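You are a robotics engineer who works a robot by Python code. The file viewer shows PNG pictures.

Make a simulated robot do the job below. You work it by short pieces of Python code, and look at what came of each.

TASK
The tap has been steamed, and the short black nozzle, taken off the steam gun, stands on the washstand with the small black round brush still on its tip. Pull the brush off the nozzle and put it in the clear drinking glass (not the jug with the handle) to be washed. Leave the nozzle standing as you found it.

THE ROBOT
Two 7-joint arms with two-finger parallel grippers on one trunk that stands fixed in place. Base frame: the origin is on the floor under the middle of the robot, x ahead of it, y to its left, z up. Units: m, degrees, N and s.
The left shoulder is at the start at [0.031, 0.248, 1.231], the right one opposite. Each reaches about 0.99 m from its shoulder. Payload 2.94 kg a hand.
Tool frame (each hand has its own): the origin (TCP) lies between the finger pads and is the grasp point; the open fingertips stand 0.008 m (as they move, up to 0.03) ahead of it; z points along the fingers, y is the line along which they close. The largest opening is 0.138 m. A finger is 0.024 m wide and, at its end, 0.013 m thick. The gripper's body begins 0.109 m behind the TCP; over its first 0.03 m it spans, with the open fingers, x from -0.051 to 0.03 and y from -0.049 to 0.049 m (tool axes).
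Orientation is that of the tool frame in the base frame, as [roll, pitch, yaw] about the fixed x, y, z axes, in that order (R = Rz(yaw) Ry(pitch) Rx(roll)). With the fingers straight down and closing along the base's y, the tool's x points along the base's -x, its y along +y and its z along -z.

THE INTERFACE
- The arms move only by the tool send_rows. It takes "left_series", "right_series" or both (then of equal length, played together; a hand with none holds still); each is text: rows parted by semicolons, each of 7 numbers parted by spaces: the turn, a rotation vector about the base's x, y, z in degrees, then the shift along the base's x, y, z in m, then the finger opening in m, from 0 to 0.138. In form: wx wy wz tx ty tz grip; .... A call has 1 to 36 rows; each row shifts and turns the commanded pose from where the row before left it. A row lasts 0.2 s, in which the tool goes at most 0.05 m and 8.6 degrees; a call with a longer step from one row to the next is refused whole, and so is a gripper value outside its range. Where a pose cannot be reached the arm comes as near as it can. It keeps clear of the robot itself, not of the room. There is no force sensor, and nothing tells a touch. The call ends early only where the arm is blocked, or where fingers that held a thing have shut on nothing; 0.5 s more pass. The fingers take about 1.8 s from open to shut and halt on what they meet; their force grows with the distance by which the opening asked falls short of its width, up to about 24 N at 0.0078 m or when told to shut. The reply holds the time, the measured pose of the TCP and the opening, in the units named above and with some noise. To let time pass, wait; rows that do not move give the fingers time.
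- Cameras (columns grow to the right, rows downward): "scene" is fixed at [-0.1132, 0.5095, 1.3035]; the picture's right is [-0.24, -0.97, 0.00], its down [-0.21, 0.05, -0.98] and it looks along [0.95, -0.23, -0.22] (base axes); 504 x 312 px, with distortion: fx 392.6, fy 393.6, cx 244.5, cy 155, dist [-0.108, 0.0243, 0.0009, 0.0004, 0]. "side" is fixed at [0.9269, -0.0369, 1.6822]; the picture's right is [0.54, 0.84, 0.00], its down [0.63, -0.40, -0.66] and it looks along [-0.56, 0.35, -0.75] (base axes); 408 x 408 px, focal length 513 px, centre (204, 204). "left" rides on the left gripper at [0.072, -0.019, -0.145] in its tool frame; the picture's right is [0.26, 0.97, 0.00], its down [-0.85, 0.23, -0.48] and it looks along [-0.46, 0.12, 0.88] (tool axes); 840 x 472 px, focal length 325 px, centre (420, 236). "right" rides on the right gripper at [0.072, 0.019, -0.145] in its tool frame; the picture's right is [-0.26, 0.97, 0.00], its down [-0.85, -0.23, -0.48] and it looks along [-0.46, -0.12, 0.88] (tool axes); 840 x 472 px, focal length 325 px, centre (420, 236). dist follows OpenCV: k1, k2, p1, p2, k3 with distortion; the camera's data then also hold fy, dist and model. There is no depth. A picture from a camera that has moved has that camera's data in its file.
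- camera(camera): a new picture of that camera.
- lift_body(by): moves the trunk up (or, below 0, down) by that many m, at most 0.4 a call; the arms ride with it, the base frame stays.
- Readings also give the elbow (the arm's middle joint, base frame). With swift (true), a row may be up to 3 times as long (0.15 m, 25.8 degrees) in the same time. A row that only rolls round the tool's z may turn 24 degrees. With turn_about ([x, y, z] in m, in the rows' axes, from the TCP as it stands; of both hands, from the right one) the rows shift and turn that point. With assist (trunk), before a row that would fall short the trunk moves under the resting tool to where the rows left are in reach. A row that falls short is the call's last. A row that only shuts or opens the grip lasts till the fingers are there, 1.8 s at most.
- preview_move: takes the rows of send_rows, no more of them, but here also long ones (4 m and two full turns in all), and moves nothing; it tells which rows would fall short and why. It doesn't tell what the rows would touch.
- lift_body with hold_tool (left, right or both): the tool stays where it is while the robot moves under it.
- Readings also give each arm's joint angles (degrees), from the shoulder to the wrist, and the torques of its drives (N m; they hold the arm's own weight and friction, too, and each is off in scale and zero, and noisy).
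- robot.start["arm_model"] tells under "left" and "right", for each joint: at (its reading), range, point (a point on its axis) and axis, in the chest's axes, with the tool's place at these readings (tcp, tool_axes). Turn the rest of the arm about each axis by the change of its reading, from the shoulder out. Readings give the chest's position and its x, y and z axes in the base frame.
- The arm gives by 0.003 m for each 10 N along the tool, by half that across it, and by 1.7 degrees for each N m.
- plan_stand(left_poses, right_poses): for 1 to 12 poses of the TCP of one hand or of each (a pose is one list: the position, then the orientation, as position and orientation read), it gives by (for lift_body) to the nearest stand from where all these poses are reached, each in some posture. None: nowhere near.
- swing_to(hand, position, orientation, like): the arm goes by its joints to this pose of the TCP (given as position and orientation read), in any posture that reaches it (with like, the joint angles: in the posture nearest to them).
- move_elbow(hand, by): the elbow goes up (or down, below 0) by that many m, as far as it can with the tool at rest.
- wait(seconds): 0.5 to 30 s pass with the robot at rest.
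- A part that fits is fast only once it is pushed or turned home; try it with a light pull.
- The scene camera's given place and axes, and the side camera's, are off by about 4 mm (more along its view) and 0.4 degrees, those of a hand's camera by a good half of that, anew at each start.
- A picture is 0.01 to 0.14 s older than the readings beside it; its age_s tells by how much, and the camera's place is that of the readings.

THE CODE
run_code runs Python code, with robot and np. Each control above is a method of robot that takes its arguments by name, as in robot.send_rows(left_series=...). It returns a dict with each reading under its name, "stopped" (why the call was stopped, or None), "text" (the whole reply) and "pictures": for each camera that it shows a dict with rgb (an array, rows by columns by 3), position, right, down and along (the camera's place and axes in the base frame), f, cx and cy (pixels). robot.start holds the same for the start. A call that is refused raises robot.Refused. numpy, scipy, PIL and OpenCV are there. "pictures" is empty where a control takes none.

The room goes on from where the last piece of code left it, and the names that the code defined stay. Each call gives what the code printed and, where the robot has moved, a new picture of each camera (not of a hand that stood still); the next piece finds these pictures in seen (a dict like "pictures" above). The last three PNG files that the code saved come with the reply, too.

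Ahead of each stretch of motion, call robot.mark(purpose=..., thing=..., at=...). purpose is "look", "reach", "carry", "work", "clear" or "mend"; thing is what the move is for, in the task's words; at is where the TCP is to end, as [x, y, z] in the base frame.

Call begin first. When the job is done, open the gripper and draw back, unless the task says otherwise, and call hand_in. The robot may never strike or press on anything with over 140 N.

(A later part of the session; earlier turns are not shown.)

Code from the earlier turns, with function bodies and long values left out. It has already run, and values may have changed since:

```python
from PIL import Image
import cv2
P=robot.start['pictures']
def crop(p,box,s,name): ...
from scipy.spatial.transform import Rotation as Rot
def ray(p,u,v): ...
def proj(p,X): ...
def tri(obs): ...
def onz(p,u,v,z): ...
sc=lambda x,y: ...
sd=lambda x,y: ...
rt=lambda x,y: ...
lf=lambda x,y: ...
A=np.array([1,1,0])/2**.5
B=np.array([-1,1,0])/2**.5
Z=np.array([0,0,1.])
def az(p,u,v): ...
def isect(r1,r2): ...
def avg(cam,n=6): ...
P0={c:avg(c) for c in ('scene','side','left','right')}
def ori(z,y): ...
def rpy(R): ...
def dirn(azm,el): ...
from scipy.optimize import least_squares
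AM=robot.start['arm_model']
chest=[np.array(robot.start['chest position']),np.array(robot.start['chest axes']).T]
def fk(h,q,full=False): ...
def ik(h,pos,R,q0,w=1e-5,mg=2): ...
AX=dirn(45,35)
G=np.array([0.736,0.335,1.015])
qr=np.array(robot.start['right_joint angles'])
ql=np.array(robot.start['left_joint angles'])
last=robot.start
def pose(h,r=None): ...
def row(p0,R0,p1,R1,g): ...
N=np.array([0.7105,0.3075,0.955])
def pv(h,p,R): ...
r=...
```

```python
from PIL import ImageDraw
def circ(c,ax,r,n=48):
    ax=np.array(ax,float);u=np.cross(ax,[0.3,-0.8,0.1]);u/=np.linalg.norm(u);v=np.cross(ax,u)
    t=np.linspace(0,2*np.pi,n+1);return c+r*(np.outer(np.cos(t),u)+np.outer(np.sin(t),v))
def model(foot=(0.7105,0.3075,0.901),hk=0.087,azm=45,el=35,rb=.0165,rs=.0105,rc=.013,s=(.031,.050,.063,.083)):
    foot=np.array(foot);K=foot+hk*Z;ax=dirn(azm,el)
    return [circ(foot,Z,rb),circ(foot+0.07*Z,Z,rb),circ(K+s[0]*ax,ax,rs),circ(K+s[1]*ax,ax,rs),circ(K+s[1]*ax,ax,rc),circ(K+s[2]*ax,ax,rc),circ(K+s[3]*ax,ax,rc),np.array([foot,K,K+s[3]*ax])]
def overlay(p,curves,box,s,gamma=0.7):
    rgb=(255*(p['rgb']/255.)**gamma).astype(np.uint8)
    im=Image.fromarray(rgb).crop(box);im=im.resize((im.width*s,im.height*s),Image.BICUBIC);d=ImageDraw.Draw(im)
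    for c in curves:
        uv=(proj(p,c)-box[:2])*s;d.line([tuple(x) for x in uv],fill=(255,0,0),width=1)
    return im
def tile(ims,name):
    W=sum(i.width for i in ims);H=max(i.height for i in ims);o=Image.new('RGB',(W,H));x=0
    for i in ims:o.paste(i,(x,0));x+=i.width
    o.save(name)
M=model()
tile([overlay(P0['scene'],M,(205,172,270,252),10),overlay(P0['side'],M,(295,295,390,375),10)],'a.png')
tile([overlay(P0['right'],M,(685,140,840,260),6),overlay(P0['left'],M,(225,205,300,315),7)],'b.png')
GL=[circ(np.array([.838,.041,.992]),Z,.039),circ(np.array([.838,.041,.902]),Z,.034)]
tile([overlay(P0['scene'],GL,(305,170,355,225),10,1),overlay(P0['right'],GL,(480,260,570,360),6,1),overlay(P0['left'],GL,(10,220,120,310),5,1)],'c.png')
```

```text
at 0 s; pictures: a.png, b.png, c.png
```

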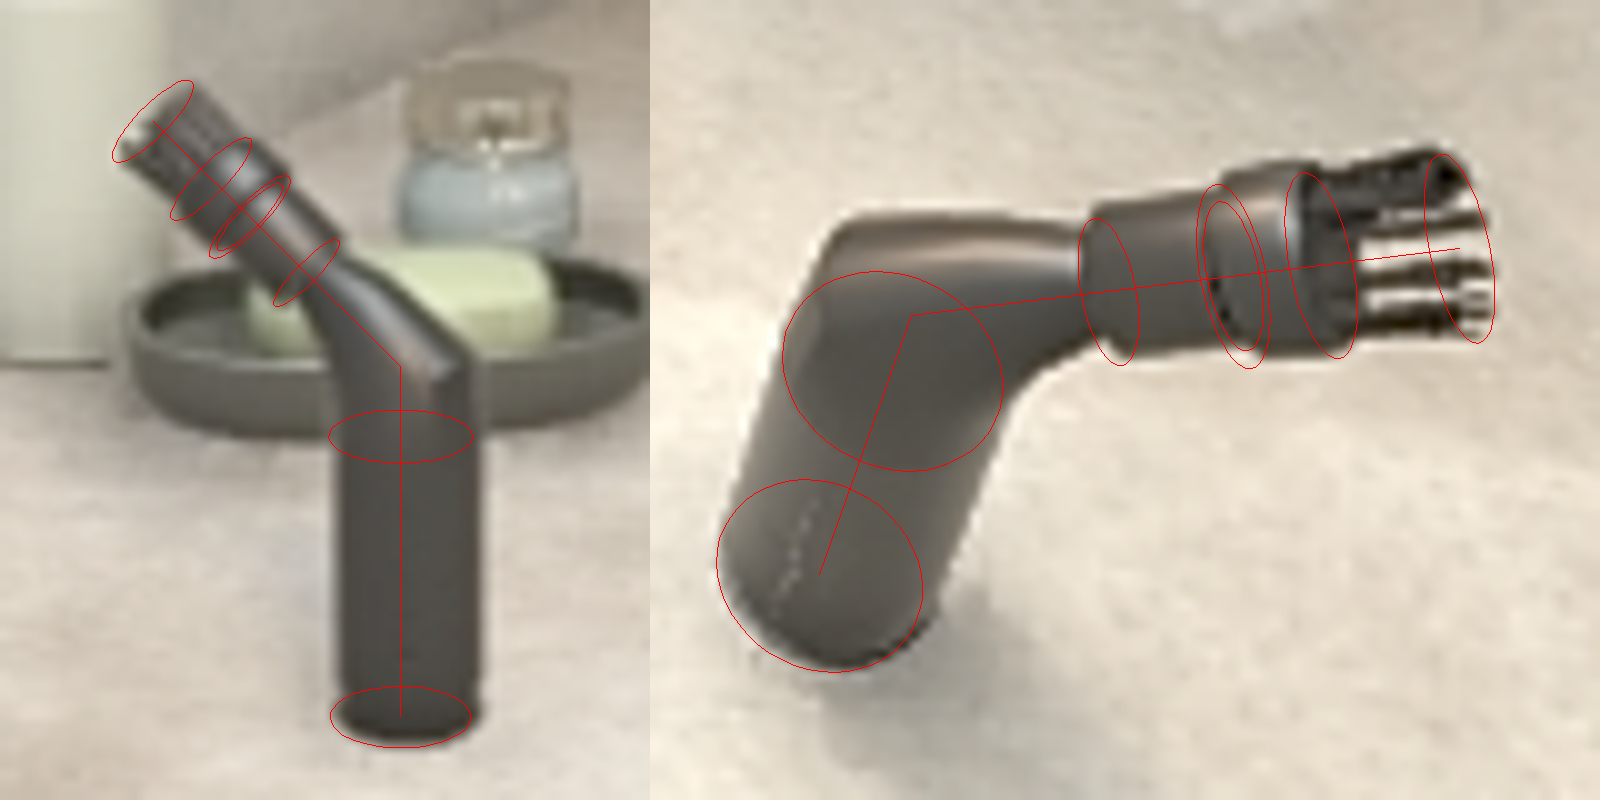

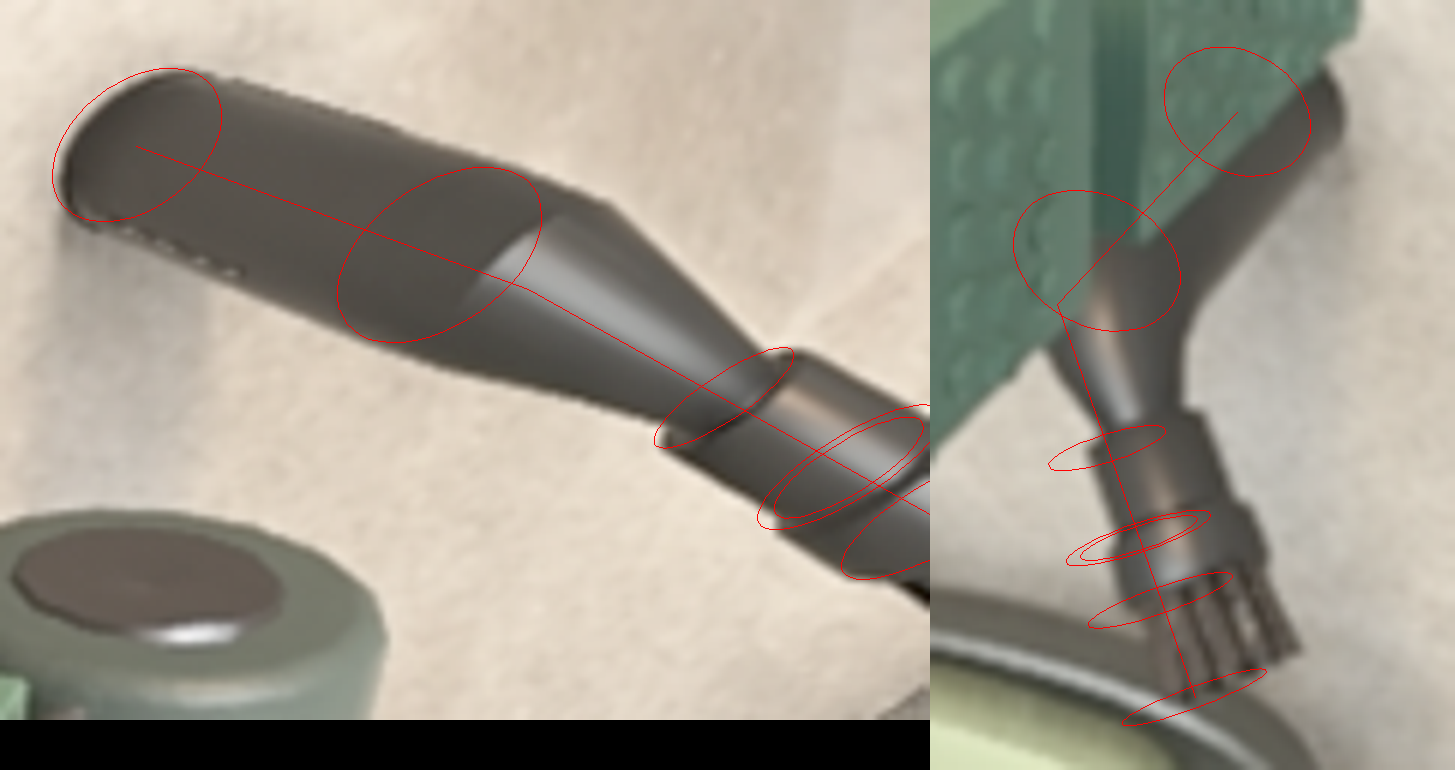

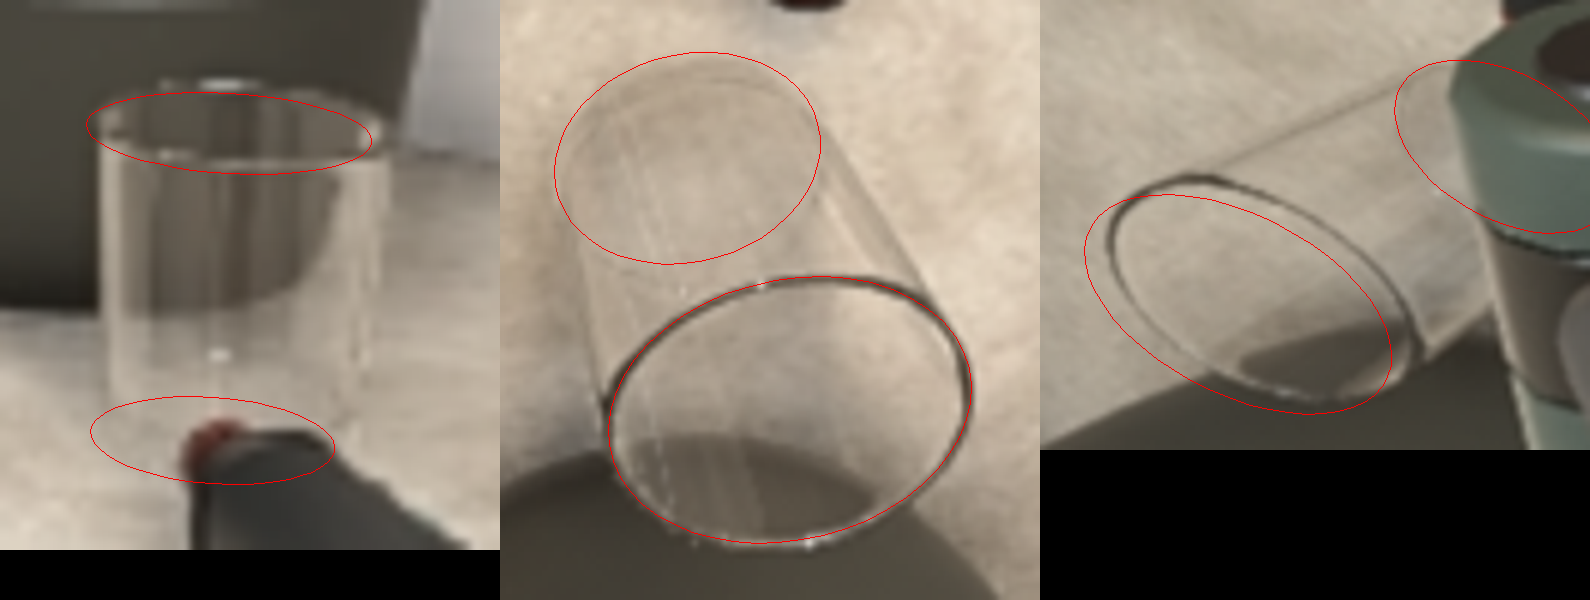

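```python
from scipy.spatial import cKDTree
def boxpts(x,y,z,d=0.004):
    g=[np.linspace(a,b,max(2,int(abs(b-a)/d)+1)) for a,b in (x,y,z)]
    I=np.stack(np.meshgrid(*[np.arange(len(k)) for k in g],indexing='ij'),-1).reshape(-1,3)
    m=((I==0)|(I==[len(k)-1 for k in g])).any(1);I=I[m]
    return np.stack([g[i][I[:,i]] for i in range(3)],1)
def tipz(w): return -0.118+np.sqrt(.069**2-(w/2+.013-.033)**2)+.078
def handpts(h,w,part='all'):
    t=tipz(w);L=[]
    for s in (1,-1):
        F=[boxpts((-.012,.012),(w/2,w/2+.014),(t-.03,t)),boxpts((-.015,.015),(w/2,w/2+.021),(t-.068,t-.03)),boxpts((-.019,.019),(w/2,w/2+.023),(t-.087,t-.068))]
        for k in np.linspace(0,1,10):
            c=np.array([0,(w/2+.013)*(1-k)+.033*k,(t-.078)*(1-k)-.118*k]);F.append(c+boxpts((-.016,.016),(-.012,.009),(-.003,.003)))
        L.append(np.vstack(F)*[1,s,1])
    if part=='fingers': return np.vstack(L)
    cy=-.019 if h=='left' else .019
    L+= [boxpts((-.051,.03),(-.05,.05),(-.2,-.109),.007),boxpts((.03,.105),(cy-.028,cy+.028),(-.19,-.132),.007),boxpts((-.045,.045),(-.045,.045),(-.3,-.2),.008)]
    return np.vstack(L)
def W(h,p,R,w,part='all'): return handpts(h,w,part)@R.T+p
def gap(X,Y): return round(float(cKDTree(X).query(Y)[0].min()),4)
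def seg(a,b,n=30): return np.linspace(a,b,n)
tap=np.vstack([seg([.562,.521,1.064],[.58,.54,1.094]),seg([.58,.54,1.094],[.733,.693,1.094]),seg([.769,.549,1.096],[.82,.6,1.096])])
K=np.array([0.7105,0.3075,0.988])
for azm in (-35,-25,-15,0):
  for el in (-20,-30,-40,-50):
    R=ori(dirn(azm,el),dirn(azm+90,0));p=np.array([.7105,.3075,.95])-.012*R[:,2]
    q,e=ik('left',p,R,ql)
    print(azm,el,q.round(0),round(e,4),'tap',gap(W('left',p,R,.06),tap)-.012,pv('left',p,R)['text'][:130])
for azm in (50,60,70,80):
  for el in (-10,-20,-30,-40):
    z=dirn(azm,el);y=np.cross(AX,z);y*=-np.sign(y@B);R=ori(z,y);p=K+.043*AX-0.014*z
    print(azm,el,round(np.degrees(np.arccos(z@AX))),y.round(2),pv('right',p,R)['text'][:110],'|',pv('right',p+.035*AX,R)['text'][:110])
```

```text
-35 -20 [-64. 145.  32. 110. 121.  26.  -9.] 0.0574 tap 0.0329 left hand would fall short: row 1 (row 1: joint 1, 2 at its end (1 is at the shoulder); short by 0.04 m and 8.0 degrees; another p
-35 -30 [-64. 145.  35. 108. 122.  16.  -9.] 0.0432 tap 0.032799999999999996 left hand would fall short: row 1 (row 1: joint 1, 2 at its end (1 is at the shoulder); short by 0.027 m and 5.0 degrees; another 
-35 -40 [-64. 145.  38. 105. 116.   6.  -3.] 0.0363 tap 0.039099999999999996 left hand would fall short: row 1 (row 1: joint 1, 2 at its end (1 is at the shoulder); short by 0.022 m and 3.0 degrees; another 
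-35 -50 [-64. 145.  38. 105.  85.  -2.  28.] 0.0368 tap 0.0693 left hand would fall short: row 1 (row 1: joint 1, 2 at its end (1 is at the shoulder); short by 0.029 m and 4.0 degrees; another 
-25 -20 [-64. 145.  36. 111. 142.  26. -24.] 0.0548 tap 0.0738 left hand would fall short: row 1 (row 1: joint 1 at its end (1 is at the shoulder); short by 0.116 m and 21.0 degrees; another po
-25 -30 [-64. 145.  40. 108. 153.  16. -33.] 0.0414 tap 0.0738 left hand would fall short: row 1 (row 1: joint 1 at its end (1 is at the shoulder); short by 0.09 m and 15.0 degrees; another pos
-25 -40 [-64. 145.  42. 103. 162.   6. -41.] 0.0393 tap 0.0746 left hand would fall short: row 1 (row 1: joint 1 at its end (1 is at the shoulder); short by 0.056 m and 8.0 degrees; another pos
-25 -50 [-64. 145.  36. 105.  54.  -5.  66.] 0.0361 tap 0.0893 left hand would fall short: row 1 (row 1: joint 1, 2 at its end (1 is at the shoulder); short by 0.022 m and 3.0 degrees; another 
-15 -20 [-64. 145.  40. 112. 162.  29. -38.] 0.0579 tap 0.1066 left hand would fall short: row 1 (row 1: joint 1, 2, 7 at its end (1 is at the shoulder); short by 0.048 m and 9.0 degrees; anoth
-15 -30 [-64. 145.  41. 109. 162.  21. -37.] 0.0475 tap 0.107 left hand would fall short: row 1 (row 1: joint 1, 2, 7 at its end (1 is at the shoulder); short by 0.032 m and 5.0 degrees; anoth
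-15 -40 [-64. 145.  41. 105. 162.  11. -36.] 0.0506 tap 0.107 left hand would fall short: row 1 (row 1: joint 1, 2 at its end (1 is at the shoulder); short by 0.026 m and 3.0 degrees; another 
-15 -50 [-64. 145.  35. 106.  32. -10.  96.] 0.0379 tap 0.11540000000000002 left hand would fall short: row 1 (row 1: joint 1, 2 at its end (1 is at the shoulder); short by 0.025 m and 3.0 degrees; another 
0 -20 [-64. 145.  39. 114. 162.  35. -32.] 0.0786 tap 0.15159999999999998 left hand would fall short: row 1 (row 1: joint 1, 2 at its end (1 is at the shoulder); short by 0.055 m and 10.0 degrees; another
0 -30 [-64. 145.  29. 108. -14. -27. 149.] 0.0583 tap 0.1515 left hand would fall short: row 1 (row 1: joint 1, 2 at its end (1 is at the shoulder); short by 0.043 m and 7.0 degrees; another 
0 -40 [-64. 145.  33. 109.   5. -23. 132.] 0.049 tap 0.1515 left hand would fall short: row 1 (row 1: joint 1, 2 at its end (1 is at the shoulder); short by 0.036 m and 5.0 degrees; another 
0 -50 [-64. 145.  37. 110.  32. -21. 107.] 0.0466 tap 0.1518 left hand would fall short: row 1 (row 1: joint 1, 2 at its end (1 is at the shoulder); short by 0.039 m and 4.0 degrees; another 
50 -10 45 [ 0.53 -0.46 -0.07] every row is in reach | every row is in reach
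50 -20 55 [ 0.61 -0.54 -0.07] every row is in reach | every row is in reach
50 -30 65 [ 0.67 -0.61 -0.06] every row is in reach | every row is in reach
50 -40 75 [ 0.71 -0.65 -0.05] every row is in reach | every row is in reach
60 -10 47 [ 0.59 -0.38 -0.21] every row is in reach | every row is in reach
60 -20 57 [ 0.66 -0.47 -0.2 ] every row is in reach | every row is in reach
60 -30 67 [ 0.72 -0.54 -0.18] every row is in reach | every row is in reach
60 -40 76 [ 0.75 -0.59 -0.16] every row is in reach | every row is in reach
70 -10 51 [ 0.63 -0.29 -0.34] every row is in reach | every row is in reach
70 -20 60 [ 0.7  -0.38 -0.33] every row is in reach | every row is in reach
70 -30 69 [ 0.76 -0.46 -0.3 ] every row is in reach | every row is in reach
70 -40 78 [ 0.79 -0.52 -0.27] every row is in reach | right hand would fall short: row 1 (row 1: joint 3 at its end (1 is at the shoulder); short by 0.02 m and 6.0 
80 -10 56 [ 0.66 -0.2  -0.46] every row is in reach | right hand would fall short: row 1 (row 1: joint 3 at its end (1 is at the shoulder); short by 0.189 m and 63.
80 -20 64 [ 0.73 -0.29 -0.44] every row is in reach | right hand would fall short: row 1 (row 1: joint 3 at its end (1 is at the shoulder); short by 0.112 m and 36.
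80 -30 73 [ 0.78 -0.38 -0.41] every row is in reach | right hand would fall short: row 1 (row 1: joint 3 at its end (1 is at the shoulder); short by 0.128 m and 40.
80 -40 82 [ 0.81 -0.45 -0.36] right hand would fall short: row 1 (row 1: joint 3 at its end (1 is at the shoulder); short by 0.025 m and 7.0 | right hand would fall short: row 1 (row 1: joint 3 at its end (1 is at the shoulder); short by 0.156 m and 47.
at 0 s; pictures: scene, side
```

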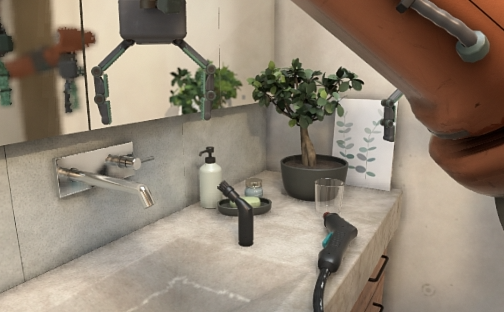

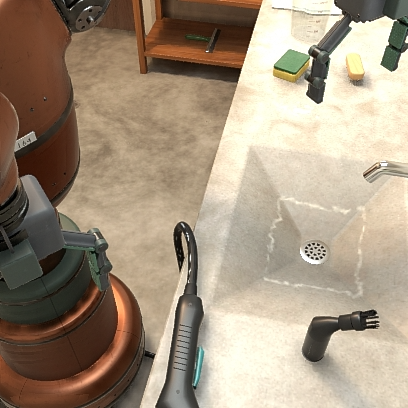

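```python
c0=chest[0].copy()
def Lpose(azm,el,c):
    R=ori(dirn(azm,el),dirn(azm+90,0));return np.array(c)-.011*R[:,2],R
def Rpose(azm,el,K,AX,s=.0565):
    z=dirn(azm,el);y=np.cross(AX,z);y*=-np.sign(y@B);R=ori(z,y)
    return K+s*AX-R@np.array([.003,0,.016]),R
for dz in (.1,.13,.16,.2):
    chest[0]=c0-dz*Z
    print('dz',dz)
    for h,q in (('left',ql),('right',qr)):
        s,e=ik(h,*pose(h),q);print('  hold',h,s.round(0),round(e,4))
    for azm,el in ((-25,-20),(-25,-30),(-25,-40),(-25,-50)):
        s,e=ik('left',*Lpose(azm,el,[.7105,.3075,.952]),ql);print('  L',azm,el,s.round(0),round(e,4))
    for azm,el in ((60,-20),(65,-25)):
        p,R=Rpose(azm,el,K,AX)
        s,e=ik('right',p+.035*AX,R,np.array([90,5,-80,45,-90,30,0.]));print('  R',azm,el,s.round(0),round(e,4))
chest[0]=c0
for le in (-20,-30,-40,-50):
  for azm,el in ((55,-20),(60,-20),(60,-30),(65,-25),(70,-25)):
    pl,Rl=Lpose(-25,le,[.7105,.3075,.952]);pr,Rr=Rpose(azm,el,K,AX)
    print(le,azm,el,gap(W('left',pl,Rl,.033),W('right',pr,Rr,.05)),gap(W('left',pl,Rl,.06),W('right',pr+.035*AX,Rr,.026)))
print(robot.plan_stand(left_poses=[pl.tolist()+rpy(Rl)])['text'])
```

```text
dz 0.1
  hold left [ -23.  139.   39.   77.  134. -102.   13.] 0.0
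  hold right [ 110.   40.  -68.   64.  -75.  109. -128.] 0.0
  L -25 -20 [-61. 143.  39. 111. 142.  27. -23.] 0.0
  L -25 -30 [-55. 145.  39. 106. 161.  11. -36.] 0.0
  L -25 -40 [-64. 139.  40. 101.  18.  -1.  99.] 0.0012
  L -25 -50 [-57. 145.  44. 104.  98. -17.  28.] 0.0
  R 60 -20 [ 89.   4. -61.  36. -75.  24. -18.] 0.0
  R 65 -25 [ 92.   1. -59.  26. -67.  34. -27.] 0.0
dz 0.13
  hold left [ -23.  142.   41.   71.  134. -105.   11.] 0.0
  hold right [ 113.   39.  -68.   60.  -74.  111. -129.] 0.0
  L -25 -20 [-55. 142.  37. 112. 144.  25. -23.] 0.0
  L -25 -30 [-49. 145.  36. 106. 162.   9. -35.] 0.0003
  L -25 -40 [-64. 136.  50. 108.  62. -12.  55.] 0.0
  L -25 -50 [-52. 145.  43. 103. 107. -20.  21.] 0.0
  R 60 -20 [ 91.   5. -61.  36. -76.  26. -15.] 0.0
  R 65 -25 [ 94.   1. -57.  25. -68.  37. -25.] 0.0
dz 0.16
  hold left [ -25.  144.   42.   64.  135. -109.    8.] 0.0
  hold right [ 116.   38.  -70.   56.  -72.  113. -132.] 0.0
  L -25 -20 [-49. 142.  34. 112. 145.  22. -22.] 0.0
  L -25 -30 [-44. 145.  33. 107. 162.   6. -33.] 0.0012
  L -25 -40 [-61. 135.  53. 109.  76. -16.  42.] 0.0
  L -25 -50 [-48. 145.  43. 102. 114. -23.  16.] 0.0
  R 60 -20 [ 94.   6. -60.  36. -76.  28. -13.] 0.0
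  R 65 -25 [ 97.   1. -57.  24. -68.  38. -24.] 0.0
dz 0.2
  hold left [ -25.  145.   48.   59.  132. -113.    8.] 0.01
  hold right [ 124.   37.  -80.   49.  -64.  113. -137.] 0.0
  L -25 -20 [-41. 142.  29. 113. 146.  18. -20.] 0.0
  L -25 -30 [-37. 145.  29. 106. 162.   2. -30.] 0.0025
  L -25 -40 [-37. 145.  29. 108. 108.  -7.  24.] 0.0
  L -25 -50 [-45. 144.  45. 100. 119. -29.  12.] 0.0
  R 60 -20 [ 98.   6. -60.  34. -74.  31. -12.] 0.0
  R 65 -25 [101.   1. -56.  21. -66.  41. -23.] 0.0
-20 55 -20 0.0302 0.0398
-20 60 -20 0.0331 0.0482
-20 60 -30 0.0313 0.0556
-20 65 -25 0.0335 0.0605
-20 70 -25 0.0344 0.0622
-30 55 -20 0.0199 0.0249
-30 60 -20 0.0233 0.0328
-30 60 -30 0.0233 0.034
-30 65 -25 0.0251 0.0407
-30 70 -25 0.0261 0.0506
-40 55 -20 0.0085 0.0089
-40 60 -20 0.0116 0.0177
-40 60 -30 0.0136 0.0129
-40 65 -25 0.0158 0.0229
-40 70 -25 0.0167 0.0313
-50 55 -20 0.001 0.0005
-50 60 -20 0.0031 0.003
-50 60 -30 0.0014 0.0021
-50 65 -25 0.0052 0.0052
-50 70 -25 0.0059 0.0141
by: 0.0
at 0 s; pictures: scene, side
```

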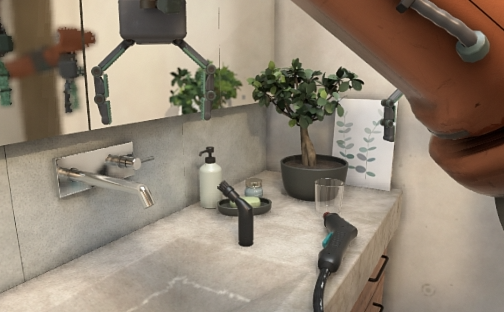

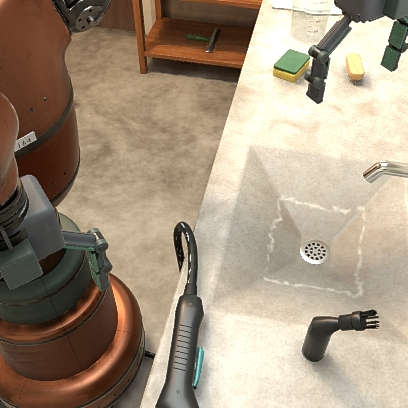

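```python
robot.mark(purpose='reach',thing='the short black nozzle',at=list(last['left_position']))
def show(r):
    global last
    last=r;print(r['text'])
    chest[0]=np.array(r['chest position']);chest[1]=np.array(r['chest axes']).T
show(robot.lift_body(by=-0.15,hold_tool='both'))
```

```text
time_s: 3.0
left_position: [0.4973, 0.5013, 1.23]
left_orientation: [-180.0, 0.0, -179.9]
left_width: 0.1379
left_joint angles: [-7.6, 135.4, 40.1, 76.2, 131.7, -111.5, 15.4]
left_joint torques: [13.03, 14.84, 7.27, -6.4, -1.0, 0.27, -0.13]
left_elbow: [0.172, 0.4977, 1.3401]
right_position: [0.5729, -0.0343, 1.1606]
right_orientation: [180.0, 0.0, 179.9]
right_width: 0.1381
right_joint angles: [119.5, 42.7, -64.8, 67.2, -72.2, 114.3, -123.1]
right_joint torques: [18.36, 6.34, 7.29, -1.77, 1.09, 0.14, 0.1]
right_elbow: [0.4338, -0.3122, 1.2688]
trunk travel left (down, up): [-0.25, 0.484]
chest position: [0.0594, -0.0007, 1.0786]
chest axes: [[0.9863, 0.0, -0.1647], [0.0, 1.0, -0.0002], [0.1647, 0.0002, 0.9863]]
at 3 s; pictures: scene, side
```

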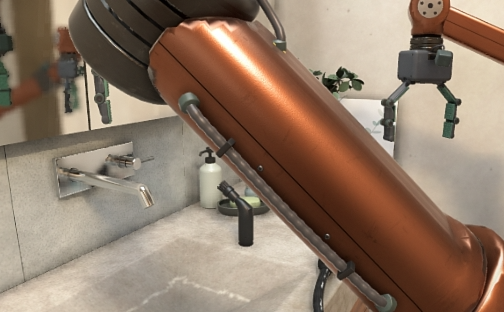

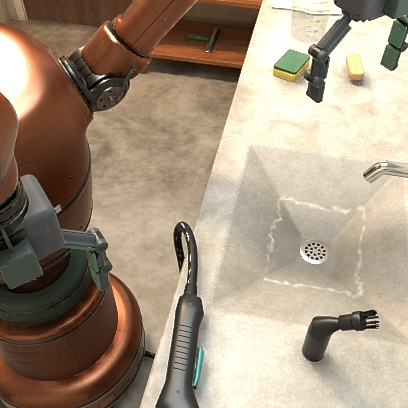

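```python
from math import comb
def ease(n):
    t=np.arange(n+1)/n;v=np.minimum(1,np.minimum((np.arange(n)+.7)/(0.25*n),(n-np.arange(n)-.3)/(0.3*n)));return np.r_[0,np.cumsum(v)]/v.sum()
def bez(ps,t):
    n=len(ps)-1;return sum(comb(n,i)*t**i*(1-t)**(n-i)*np.array(p) for i,p in enumerate(ps))
def path(ps,R0,R1,g0,g1,n):
    w=Rot.from_matrix(R1@R0.T).as_rotvec()
    return [(bez(ps,t),Rot.from_rotvec(w*t).as_matrix()@R0,g0+(g1-g0)*min(1,i/(0.7*n))) for i,t in enumerate(ease(n))]
def rows(pa): return '; '.join(row(a[0],a[1],b[0],b[1],b[2]) for a,b in zip(pa,pa[1:]))
def steps(pa): return max(np.linalg.norm(b[0]-a[0]) for a,b in zip(pa,pa[1:])).round(4),round(max(np.degrees(Rot.from_matrix(b[1]@a[1].T).magnitude()) for a,b in zip(pa,pa[1:])),1)
def tube(a,b,r0,r1=None):
    a=np.array(a,float);b=np.array(b,float);r1=r0 if r1 is None else r1;L=np.linalg.norm(b-a)
    return np.vstack([circ(a+(b-a)*t,(b-a)/L,r0+(r1-r0)*t,64) for t in np.linspace(0,1,int(L/.003)+2)])
noz=np.vstack([tube(K-.087*Z,K,.0165),tube(K,K+.031*AX,.0165,.008)])
bru=np.vstack([tube(K+.031*AX,K+.05*AX,.0105),tube(K+.05*AX,K+.083*AX,.013)])
gun=np.vstack([tube([.775,.071,.927],[.66,.07,.93],.03),tube([.66,.07,.93],[.52,.19,.93],.03),tube([.52,.19,.93],[.36,.3,.95],.015)])
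glass=tube([.838,.041,.902],[.838,.041,.992],.034,.039)
pl,Rl=Lpose(-28,-27,[.7105,.3075,.952]);pr,Rr=Rpose(63,-24,K,AX)
pl0,Rl0=pose('left');pr0,Rr0=pose('right')
pl1=pl-.075*Rl[:,2];pr1=pr-.09*Rr[:,2]
n=24
LP=path([pl0,pl1-.11*Rl[:,2]+.02*Z,pl1],Rl0,Rl,.138,.062,n)
RP=path([pr0,pr1-.11*Rr[:,2],pr1],Rr0,Rr,.138,.05,n)
print(steps(LP),steps(RP))
LF=LP+[(pl,Rl,.062),(pl,Rl,.033),(pl,Rl,.033),(pl,Rl,.033),(pl,Rl,.033)]
RF=RP+[(pr1,Rr,.05),((pr+pr1)/2,Rr,.05),(pr,Rr,.05),(pr,Rr,.026),(pr+.035*AX,Rr,.026)]
a=np.array(last['left_joint angles']);b=np.array(last['right_joint angles'])
for i,(l,r) in enumerate(zip(LF,RF)):
    a,e=ik('left',l[0],l[1],a,mg=0.3);b,f=ik('right',r[0],r[1],b,mg=0.3)
    if i%2==0 or i>n:
        X=W('left',*l);Y=W('right',*r)
        print(i,'LR',gap(X,Y),'Ltap',gap(X,tap),'Lnoz',gap(X,noz),'Lz',X[:,2].min().round(3),'Rnoz',gap(Y,noz),'Rgun',gap(Y,gun),'Rgl',gap(Y,glass),a.round(0),round(e,3),b.round(0),round(f,3))
print(robot.preview_move(left_series=rows(LF),right_series=rows(RF))['text'])
```

```text
(np.float64(0.0213), np.float64(3.8)) (np.float64(0.0221), np.float64(7.9))
0 LR 0.3562 Ltap 0.1489 Lnoz 0.3115 Lz 1.221 Rnoz 0.316 Rgun 0.2014 Rgl 0.2672 [  -8.  135.   40.   76.  132. -112.   15.] 0.0 [ 120.   43.  -65.   67.  -72.  114. -123.] 0.0
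2 LR 0.3541 Ltap 0.1353 Lnoz 0.3021 Lz 1.209 Rnoz 0.3081 Rgun 0.1941 Rgl 0.2585 [  -7.  134.   40.   79.  131. -110.   16.] 0.0 [ 119.   42.  -65.   65.  -71.  114. -121.] 0.0
4 LR 0.3331 Ltap 0.1088 Lnoz 0.2802 Lz 1.184 Rnoz 0.2854 Rgun 0.1824 Rgl 0.2421 [  -5.  130.   40.   86.  130. -105.   19.] 0.0 [ 118.   39.  -65.   61.  -69.  111. -115.] 0.0
6 LR 0.297 Ltap 0.0718 Lnoz 0.2468 Lz 1.148 Rnoz 0.2509 Rgun 0.1679 Rgl 0.2208 [ -2. 124.  41.  96. 126. -97.  23.] 0.0 [ 116.   36.  -64.   56.  -66.  107. -105.] 0.0
8 LR 0.2573 Ltap 0.0486 Lnoz 0.2108 Lz 1.112 Rnoz 0.2152 Rgun 0.1473 Rgl 0.2022 [ -1. 118.  41. 106. 121. -89.  26.] 0.0 [113.  33. -63.  52. -63. 101. -94.] 0.0
10 LR 0.2222 Ltap 0.0445 Lnoz 0.1773 Lz 1.079 Rnoz 0.1824 Rgun 0.1221 Rgl 0.1894 [ -2. 112.  40. 114. 114. -80.  27.] 0.0 [109.  32. -61.  53. -61.  92. -81.] 0.0
12 LR 0.191 Ltap 0.0543 Lnoz 0.1463 Lz 1.05 Rnoz 0.1534 Rgun 0.1083 Rgl 0.1799 [ -3. 107.  39. 121. 107. -71.  28.] 0.0 [105.  32. -60.  56. -60.  81. -68.] 0.0
14 LR 0.1405 Ltap 0.0632 Lnoz 0.1166 Lz 1.025 Rnoz 0.1277 Rgun 0.1118 Rgl 0.1679 [ -5. 103.  36. 126.  99. -61.  29.] 0.0 [101.  32. -59.  61. -61.  69. -54.] 0.0
16 LR 0.1003 Ltap 0.0764 Lnoz 0.0893 Lz 1.004 Rnoz 0.1021 Rgun 0.1278 Rgl 0.1499 [ -7. 101.  31. 130.  90. -50.  29.] 0.0 [ 99.  32. -60.  66. -64.  56. -38.] 0.0
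18 LR 0.0714 Ltap 0.0739 Lnoz 0.0659 Lz 0.986 Rnoz 0.0776 Rgun 0.1241 Rgl 0.144 [ -8. 101.  24. 131.  79. -37.  31.] 0.0 [ 98.  33. -63.  71. -70.  44. -19.] 0.0
20 LR 0.0611 Ltap 0.0716 Lnoz 0.0504 Lz 0.975 Rnoz 0.0614 Rgun 0.1088 Rgl 0.1488 [ -6. 102.  14. 131.  68. -26.  36.] 0.0 [ 99.  33. -67.  74. -77.  34.  -1.] 0.0
22 LR 0.0618 Ltap 0.0697 Lnoz 0.042 Lz 0.963 Rnoz 0.0525 Rgun 0.1007 Rgl 0.1557 [  1. 100.   4. 131.  61. -22.  39.] 0.0 [102.  33. -71.  75. -84.  29.  14.] 0.0
24 LR 0.0623 Ltap 0.0689 Lnoz 0.0391 Lz 0.957 Rnoz 0.0495 Rgun 0.0976 Rgl 0.159 [  3.  99.   1. 130.  58. -22.  39.] 0.0 [103.  33. -72.  75. -87.  28.  20.] 0.0
25 LR 0.0509 Ltap 0.0739 Lnoz 0.0145 Lz 0.923 Rnoz 0.0495 Rgun 0.0976 Rgl 0.159 [ 30.  81. -20. 124.  55. -35.  32.] 0.0 [103.  33. -72.  75. -87.  28.  20.] 0.0
26 LR 0.0387 Ltap 0.0739 Lnoz 0.0003 Lz 0.923 Rnoz 0.023 Rgun 0.0976 Rgl 0.1571 [ 30.  81. -20. 124.  55. -35.  32.] 0.0 [102.  25. -72.  66. -85.  27.  15.] 0.0
27 LR 0.0258 Ltap 0.0739 Lnoz 0.0003 Lz 0.923 Rnoz 0.0176 Rgun 0.0976 Rgl 0.1571 [ 30.  81. -20. 124.  55. -35.  32.] 0.0 [100.  18. -70.  56. -82.  27.   7.] 0.0
28 LR 0.0288 Ltap 0.0739 Lnoz 0.0003 Lz 0.923 Rnoz 0.0067 Rgun 0.0976 Rgl 0.1571 [ 30.  81. -20. 124.  55. -35.  32.] 0.0 [100.  18. -70.  56. -82.  27.   7.] 0.0
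29 LR 0.0457 Ltap 0.0739 Lnoz 0.0003 Lz 0.923 Rnoz 0.0331 Rgun 0.1281 Rgl 0.1606 [ 30.  81. -20. 124.  55. -35.  32.] 0.0 [102.  12. -66.  45. -77.  31.  -2.] 0.0
every row is in reach
at 3 s; pictures: scene, side
```

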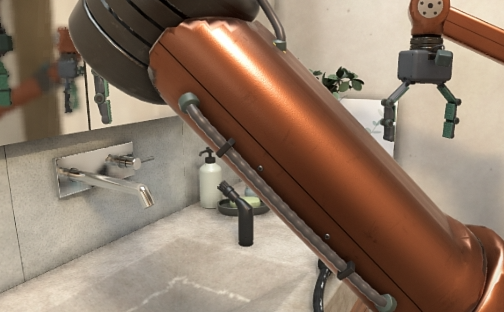

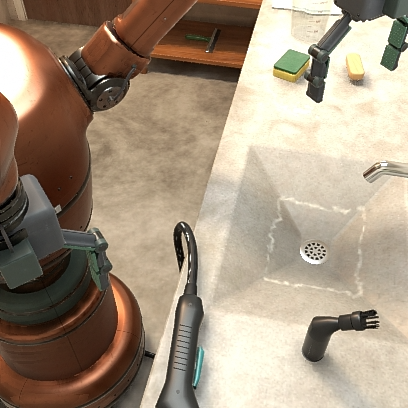

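```python
robot.mark(purpose='reach',thing='the short black nozzle (left hand) and the small black round brush (right hand)',at=pl1.tolist())
show(robot.send_rows(left_series=rows(LP),right_series=rows(RP)))
```

```text
time_s: 8.3
left_position: [0.6421, 0.3435, 0.9912]
left_orientation: [179.3, 63.1, 151.6]
left_width: 0.0621
left_joint angles: [1.6, 101.5, -0.3, 130.0, 52.6, -18.1, 45.1]
left_joint torques: [12.15, 16.82, 11.12, -1.82, -1.04, 1.02, -0.1]
left_elbow: [0.1256, 0.616, 1.1442]
right_position: [0.6984, 0.253, 1.062]
right_orientation: [-147.4, -60.9, 26.9]
right_width: 0.0497
right_joint angles: [113.0, 34.9, -90.8, 76.7, -66.9, 15.4, 13.2]
right_joint torques: [19.75, 8.3, 9.34, -2.69, 1.29, -1.47, 0.09]
right_elbow: [0.4641, -0.2786, 1.2044]
left joints allow a turn about the tool's z of: [310.0, -190.0]
right joints allow a turn about the tool's z of: [350.0, -190.0]
trunk travel left (down, up): [-0.25, 0.484]
chest position: [0.0598, -0.0006, 1.0783]
chest axes: [[0.9862, -0.0001, -0.1654], [0.0, 1.0, -0.0003], [0.1654, 0.0003, 0.9862]]
at 8 s; pictures: scene, right, left, side
```

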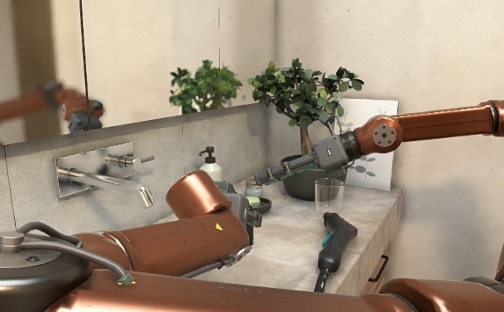

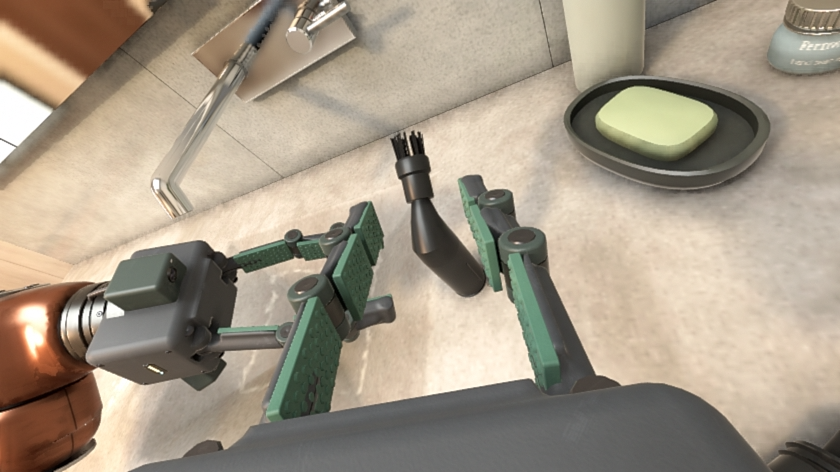

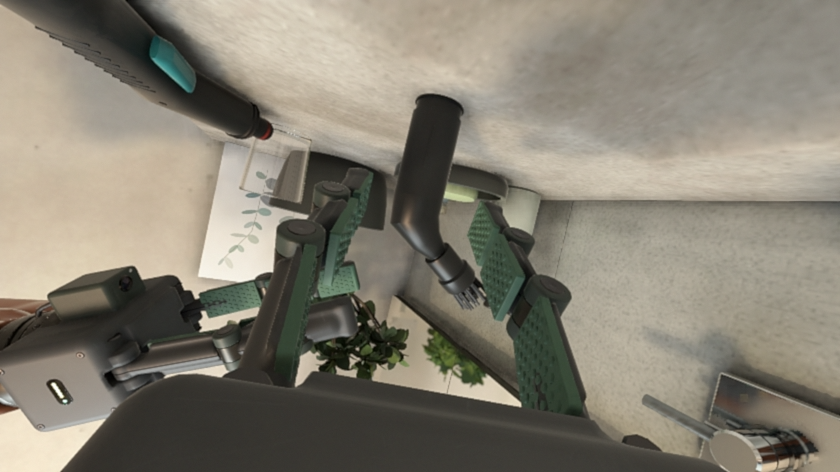

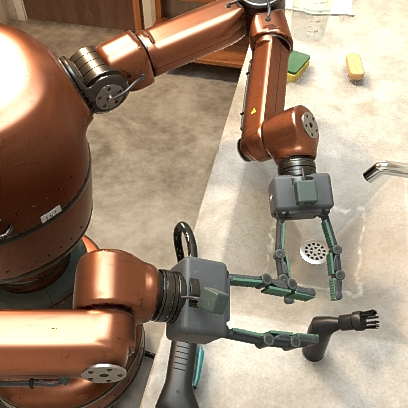

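```python
P1={c:avg(c,4) for c in ('scene','side','left','right')}
def pads(h,w,r=None):
    p,R=pose(h,r);t=tipz(w)
    return [np.array([[-.012,s*w/2,t-.033],[-.012,s*w/2,t],[.012,s*w/2,t],[.012,s*w/2,t-.033],[-.012,s*w/2,t-.033]])@R.T+p for s in (1,-1)]
M=model()+pads('left',.062)+pads('right',.05)
tile([overlay(P1['left'],M,(300,80,550,350),4),overlay(P1['side'],M,(270,265,400,375),6)],'a.png')
overlay(P1['right'],M,(320,120,530,335),5).save('b.png')
print('forearm end',tri([(P1['side'],256,143),(P1['right'],50,440),(P1['scene'],228,240)]))
print(fk('left',last['left_joint angles'],True)[2].round(3))
print('hose',tri([(P0['side'],184,226),(P0['scene'],319,305)]),onz(P0['side'],184,226,.93))
print(pl1,pr1)
```

```text
forearm end (array([0.3945, 0.4091, 1.0603]), [0.0042, 0.0068, 0.0033])
[[0.079 0.174 1.075]
 [0.08  0.248 1.075]
 [0.084 0.358 1.097]
 [0.124 0.615 1.144]
 [0.227 0.568 1.12 ]
 [0.44  0.449 1.106]
 [0.483 0.427 1.081]]
hose (array([0.3968, 0.2587, 0.931 ]), [0.0025, 0.0025]) [0.395  0.2568 0.93  ]
[0.64284276 0.34347399 0.99104318] [0.69796286 0.25329657 1.06089685]
at 8 s; pictures: a.png, b.png
```

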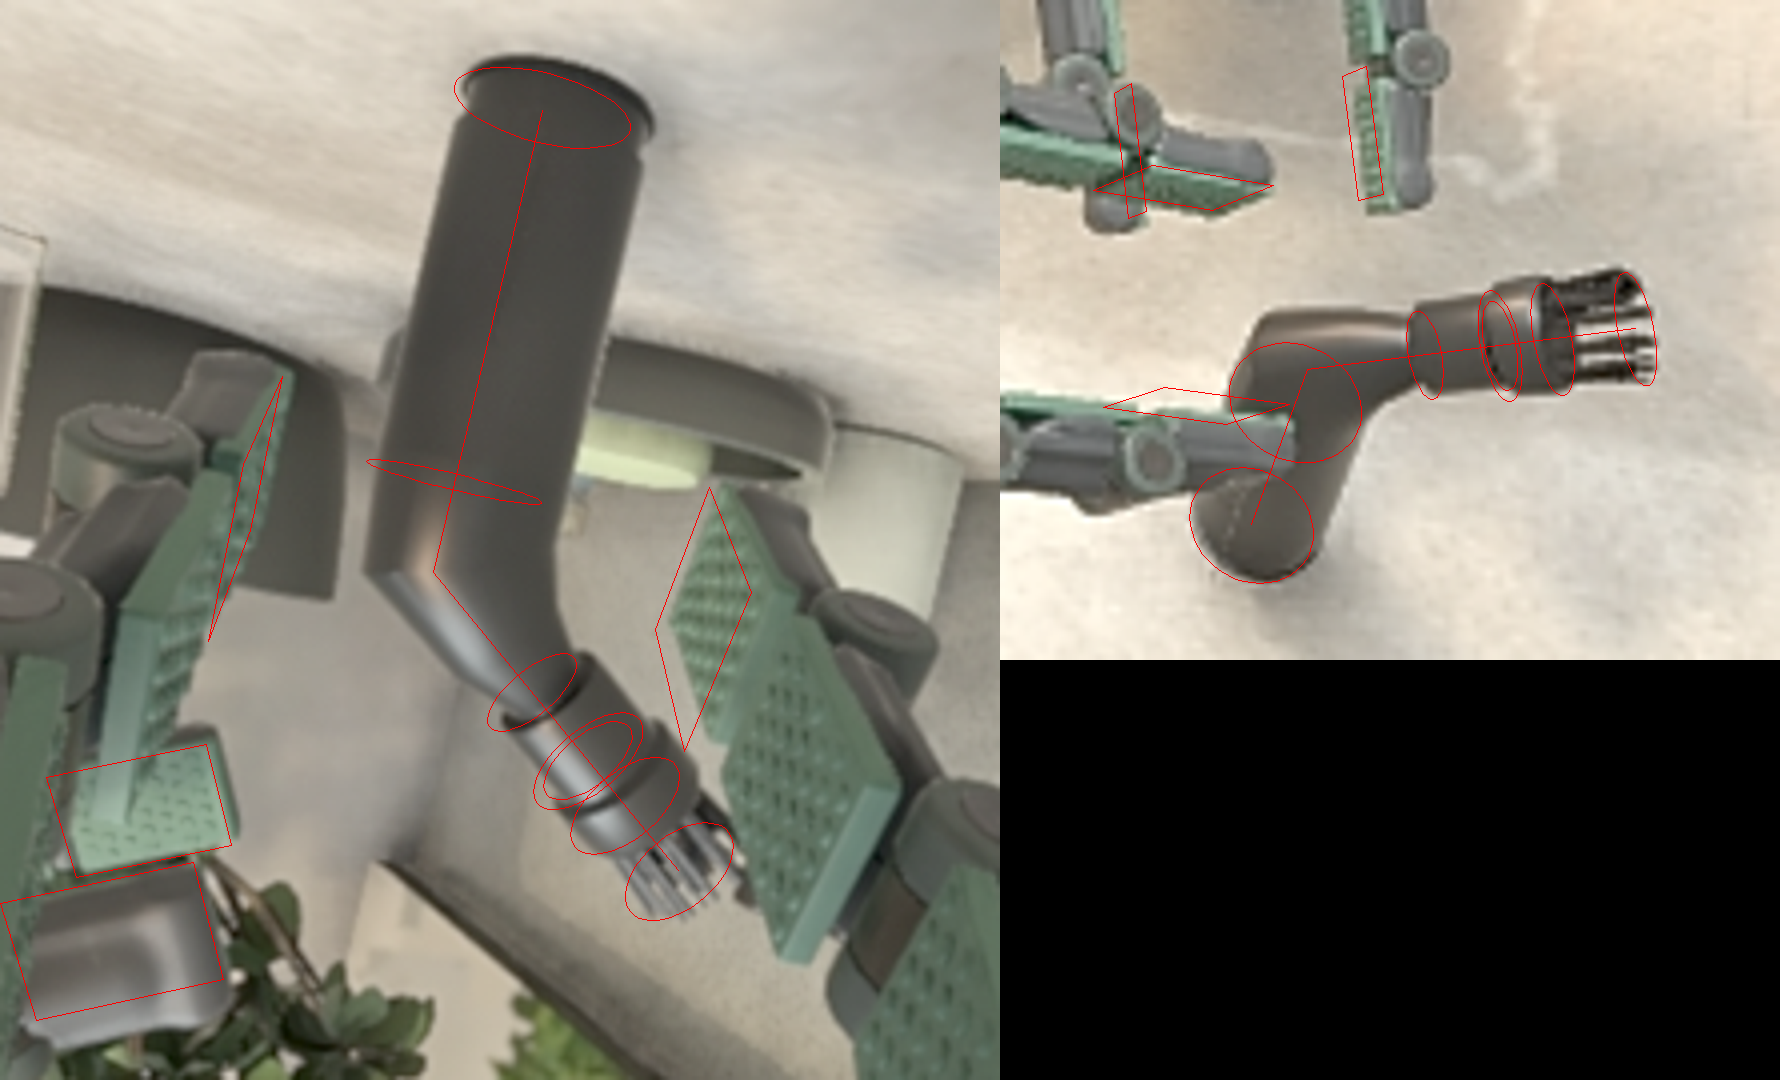

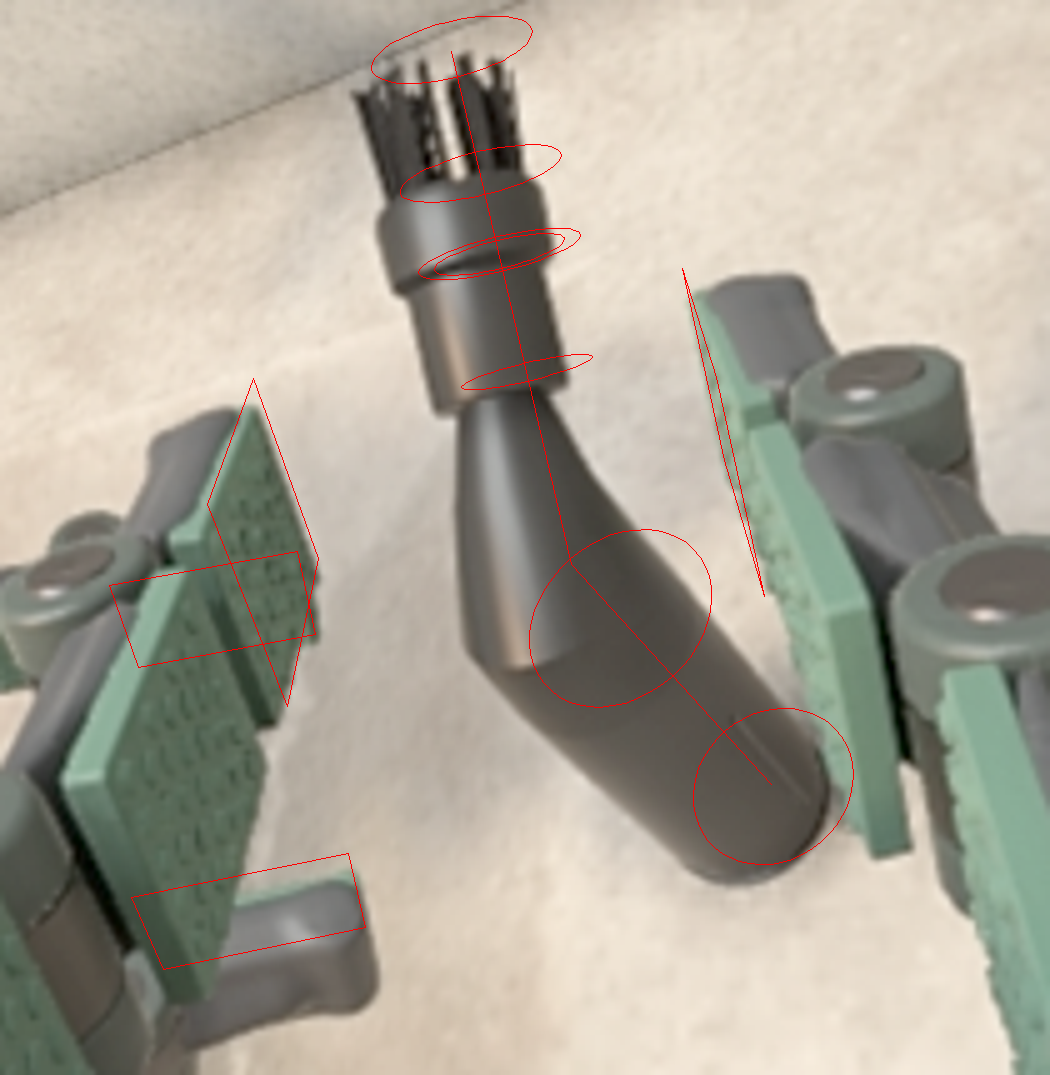

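```python
L1=lambda x,y:(P1['left'],'left',300+x/4,80+y/4)
S1=lambda x,y:(P1['side'],'side',270+(x-1000)/6,265+y/6)
R1=lambda x,y:(P1['right'],'right',320+x/5,120+y/5)
C0=lambda x,y:(P0['scene'],'scene',205+x/10,172+y/10)
S0=lambda x,y:(P0['side'],'side',295+(x-650)/10,295+y/10)
R0_=lambda x,y:(P0['right'],'right',685+x/6,140+y/6)
L0=lambda x,y:(P0['left'],'left',225+(x-930)/7,205+y/7)
def tp(h,x,s,w):
    p,R=pose(h);return p+R@np.array([x*.012,s*(w/2+.0005),tipz(w)])
known=[(tp('left',1,-1,.062),L1(292,372)),(tp('left',1,1,.062),L1(722,488)),(tp('left',-1,1,.062),L1(765,592)),
 (tp('right',1,-1,.05),R1(250,408)),(tp('right',1,1,.05),R1(692,295)),(tp('right',-1,-1,.05),R1(316,585)),
 (tp('right',-1,1,.05),L1(212,742)),(tp('right',1,1,.05),L1(235,842)),
 (tp('left',-1,1,.062),S1(1395,208)),(tp('left',1,1,.062),S1(1368,214)),(tp('right',-1,-1,.05),S1(1215,216)),(tp('right',1,1,.05),S1(1293,415))]
lm={'foot':[L1(560,102),R1(745,806),C0(408,714),S0(831,570),R0_(146,151)],
 'base':[L1(545,688),R1(502,400),C0(313,268),S0(1117,280),R0_(733,397),L0(1146,433)],
 'collar':[L1(604,760),R1(475,273),C0(255,212),S0(1240,265),R0_(863,471),L0(1180,528)],
 'tip':[R1(435,79),C0(158,118),S0(1465,243),L0(1234,676)],
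 'rim':[(P0['scene'],'scene',305+24.1,170+12.6),(P0['right'],'right',480+288/6,260+411/6),(P0['left'],'left',10+225/5,220+290/5)],
 'drain':[(P0['side'],'side',944/3,756/3),(P0['left'],'left',407,126)]}
cams=['scene','side','left','right']
def corr(p,d):
    Rc=np.stack([p['right'],p['down'],p['along']],1);q=dict(p);q['position']=np.array(p['position'])+Rc@d[:3]
    Rn=Rc@Rot.from_rotvec(d[3:]).as_matrix();q['right'],q['down'],q['along']=Rn.T;return q
x0=np.r_[np.zeros(24),np.concatenate([tri([(o[0],o[2],o[3]) for o in v])[0] for v in lm.values()])]
sig=np.r_[[.004]*3,[.007]*3,[.004]*3,[.007]*3,[.0022]*3,[.004]*3,[.0022]*3,[.004]*3]
def res(x):
    D=dict(zip(cams,x[:24].reshape(4,6)));X=x[24:].reshape(-1,3);r=[x[:24]/sig]
    for Xw,o in known+[(X[i],o) for i,v in enumerate(lm.values()) for o in v]:
        r.append((proj(corr(o[0],D[o[1]]),Xw)[0]-o[2:])/(0.5 if o[1] in('scene','side') else 0.8))
    return np.concatenate(r)
s=least_squares(res,x0);D=dict(zip(cams,s.x[:24].reshape(4,6)));LM=dict(zip(lm,s.x[24:].reshape(-1,3)))
print(np.abs(s.fun).max(),s.fun.std());print({k:v.round(4) for k,v in D.items()});print({k:v.round(4) for k,v in LM.items()})
d=LM['tip']-LM['base'];print(np.linalg.norm(d),np.degrees(np.arctan2(d[1],d[0])),np.degrees(np.arcsin(d[2]/np.linalg.norm(d))),LM['base']-LM['foot'],np.linalg.norm(LM['collar']-LM['base']))
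```

```text
22.742817706291163 2.896558072769001
{'scene': array([-0.0005, -0.0002,  0.0023, -0.0014, -0.0005,  0.0038]), 'side': array([ 0.0018,  0.0033,  0.001 ,  0.0078, -0.0033,  0.0035]), 'left': array([-0.0027,  0.0004,  0.0047, -0.0053, -0.0087,  0.0057]), 'right': array([-0.001 , -0.0029,  0.0009,  0.0002,  0.0044,  0.0004])}
{'foot': array([0.7071, 0.3083, 0.9045]), 'base': array([0.7246, 0.326 , 1.0073]), 'collar': array([0.7362, 0.3371, 1.0187]), 'tip': array([0.7556, 0.3565, 1.0358]), 'rim': array([0.8314, 0.0423, 0.9926]), 'drain': array([0.5254, 0.4822, 0.8392])}
0.051965000424079456 44.636932300216586 33.27616955353517 [0.01757906 0.01769174 0.10278844] 0.01968093634532872
at 8 s; pictures: none, as the robot has not moved
```

```python
s=least_squares(res,x0,loss='cauchy',f_scale=2);D=dict(zip(cams,s.x[:24].reshape(4,6)));LM=dict(zip(lm,s.x[24:].reshape(-1,3)))
names=['k%d'%i for i in range(len(known))]+[k+':'+o[1] for k,v in lm.items() for o in v]
for nme,r in zip(names,res(s.x)[24:].reshape(-1,2)): print(nme,r.round(1),end='; ')
print();print({k:v.round(4) for k,v in D.items()});print({k:v.round(4) for k,v in LM.items()})
d=LM['tip']-LM['base'];print(np.linalg.norm(d),np.degrees(np.arctan2(d[1],d[0])),np.degrees(np.arcsin(d[2]/np.linalg.norm(d))),LM['base']-LM['foot'],np.linalg.norm(LM['collar']-LM['base']))
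```

```text
k0 [-0.8  0.4]; k1 [-0.7 -0.9]; k2 [-31.2  10.7]; k3 [ 0.2 -0.8]; k4 [-0.5 -0.3]; k5 [-0.1 -0.4]; k6 [ 1.2 -0.5]; k7 [ 1.6 -0.6]; k8 [-1.2 -1.1]; k9 [-0.4 -0.8]; k10 [0.7 0.5]; k11 [0.1 0.3]; foot:left [0.1 0.1]; foot:right [ 0.8 -0.3]; foot:scene [-0.2 -0.3]; foot:side [-0.1 -0.3]; foot:right [-0.1 -0.8]; base:left [0.9 0.5]; base:right [0.1 0.4]; base:scene [-0.1  0.3]; base:side [-0.3  0.4]; base:right [0.2 0.3]; base:left [-0.7 -0.4]; collar:left [0.5 0.5]; collar:right [-0.   1.6]; collar:scene [-0.2 -0.3]; collar:side [0.9 0.3]; collar:right [-0.   0.2]; collar:left [-1.2 -0.7]; tip:right [-0.4  0.6]; tip:scene [-0.1  0.2]; tip:side [0.4 0.2]; tip:left [-0.6  0.6]; rim:scene [0.5 0.1]; rim:right [ 0.1 -0. ]; rim:left [0.1 0.2]; drain:side [-0.2 -0. ]; drain:left [0.1 0.2]; 
{'scene': array([-0.0018,  0.0006, -0.0009, -0.0021, -0.0016,  0.0018]), 'side': array([ 0.002 ,  0.0018, -0.0025,  0.0056, -0.0049, -0.0016]), 'left': array([-0.0005,  0.0004, -0.0014, -0.0007, -0.0037, -0.0004]), 'right': array([-0.0011, -0.0031,  0.0004, -0.0005,  0.0045, -0.0023])}
{'foot': array([0.7073, 0.3105, 0.9008]), 'base': array([0.725 , 0.3284, 1.0054]), 'collar': array([0.7365, 0.3397, 1.0168]), 'tip': array([0.7558, 0.3586, 1.0346]), 'rim': array([0.8329, 0.0428, 0.9918]), 'drain': array([0.522 , 0.4851, 0.8331])}
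0.05206994437180475 44.3782819775291 34.0808853684319 [0.01772279 0.01786924 0.10460465] 0.019761224270257047
at 8 s; pictures: none, as the robot has not moved
```

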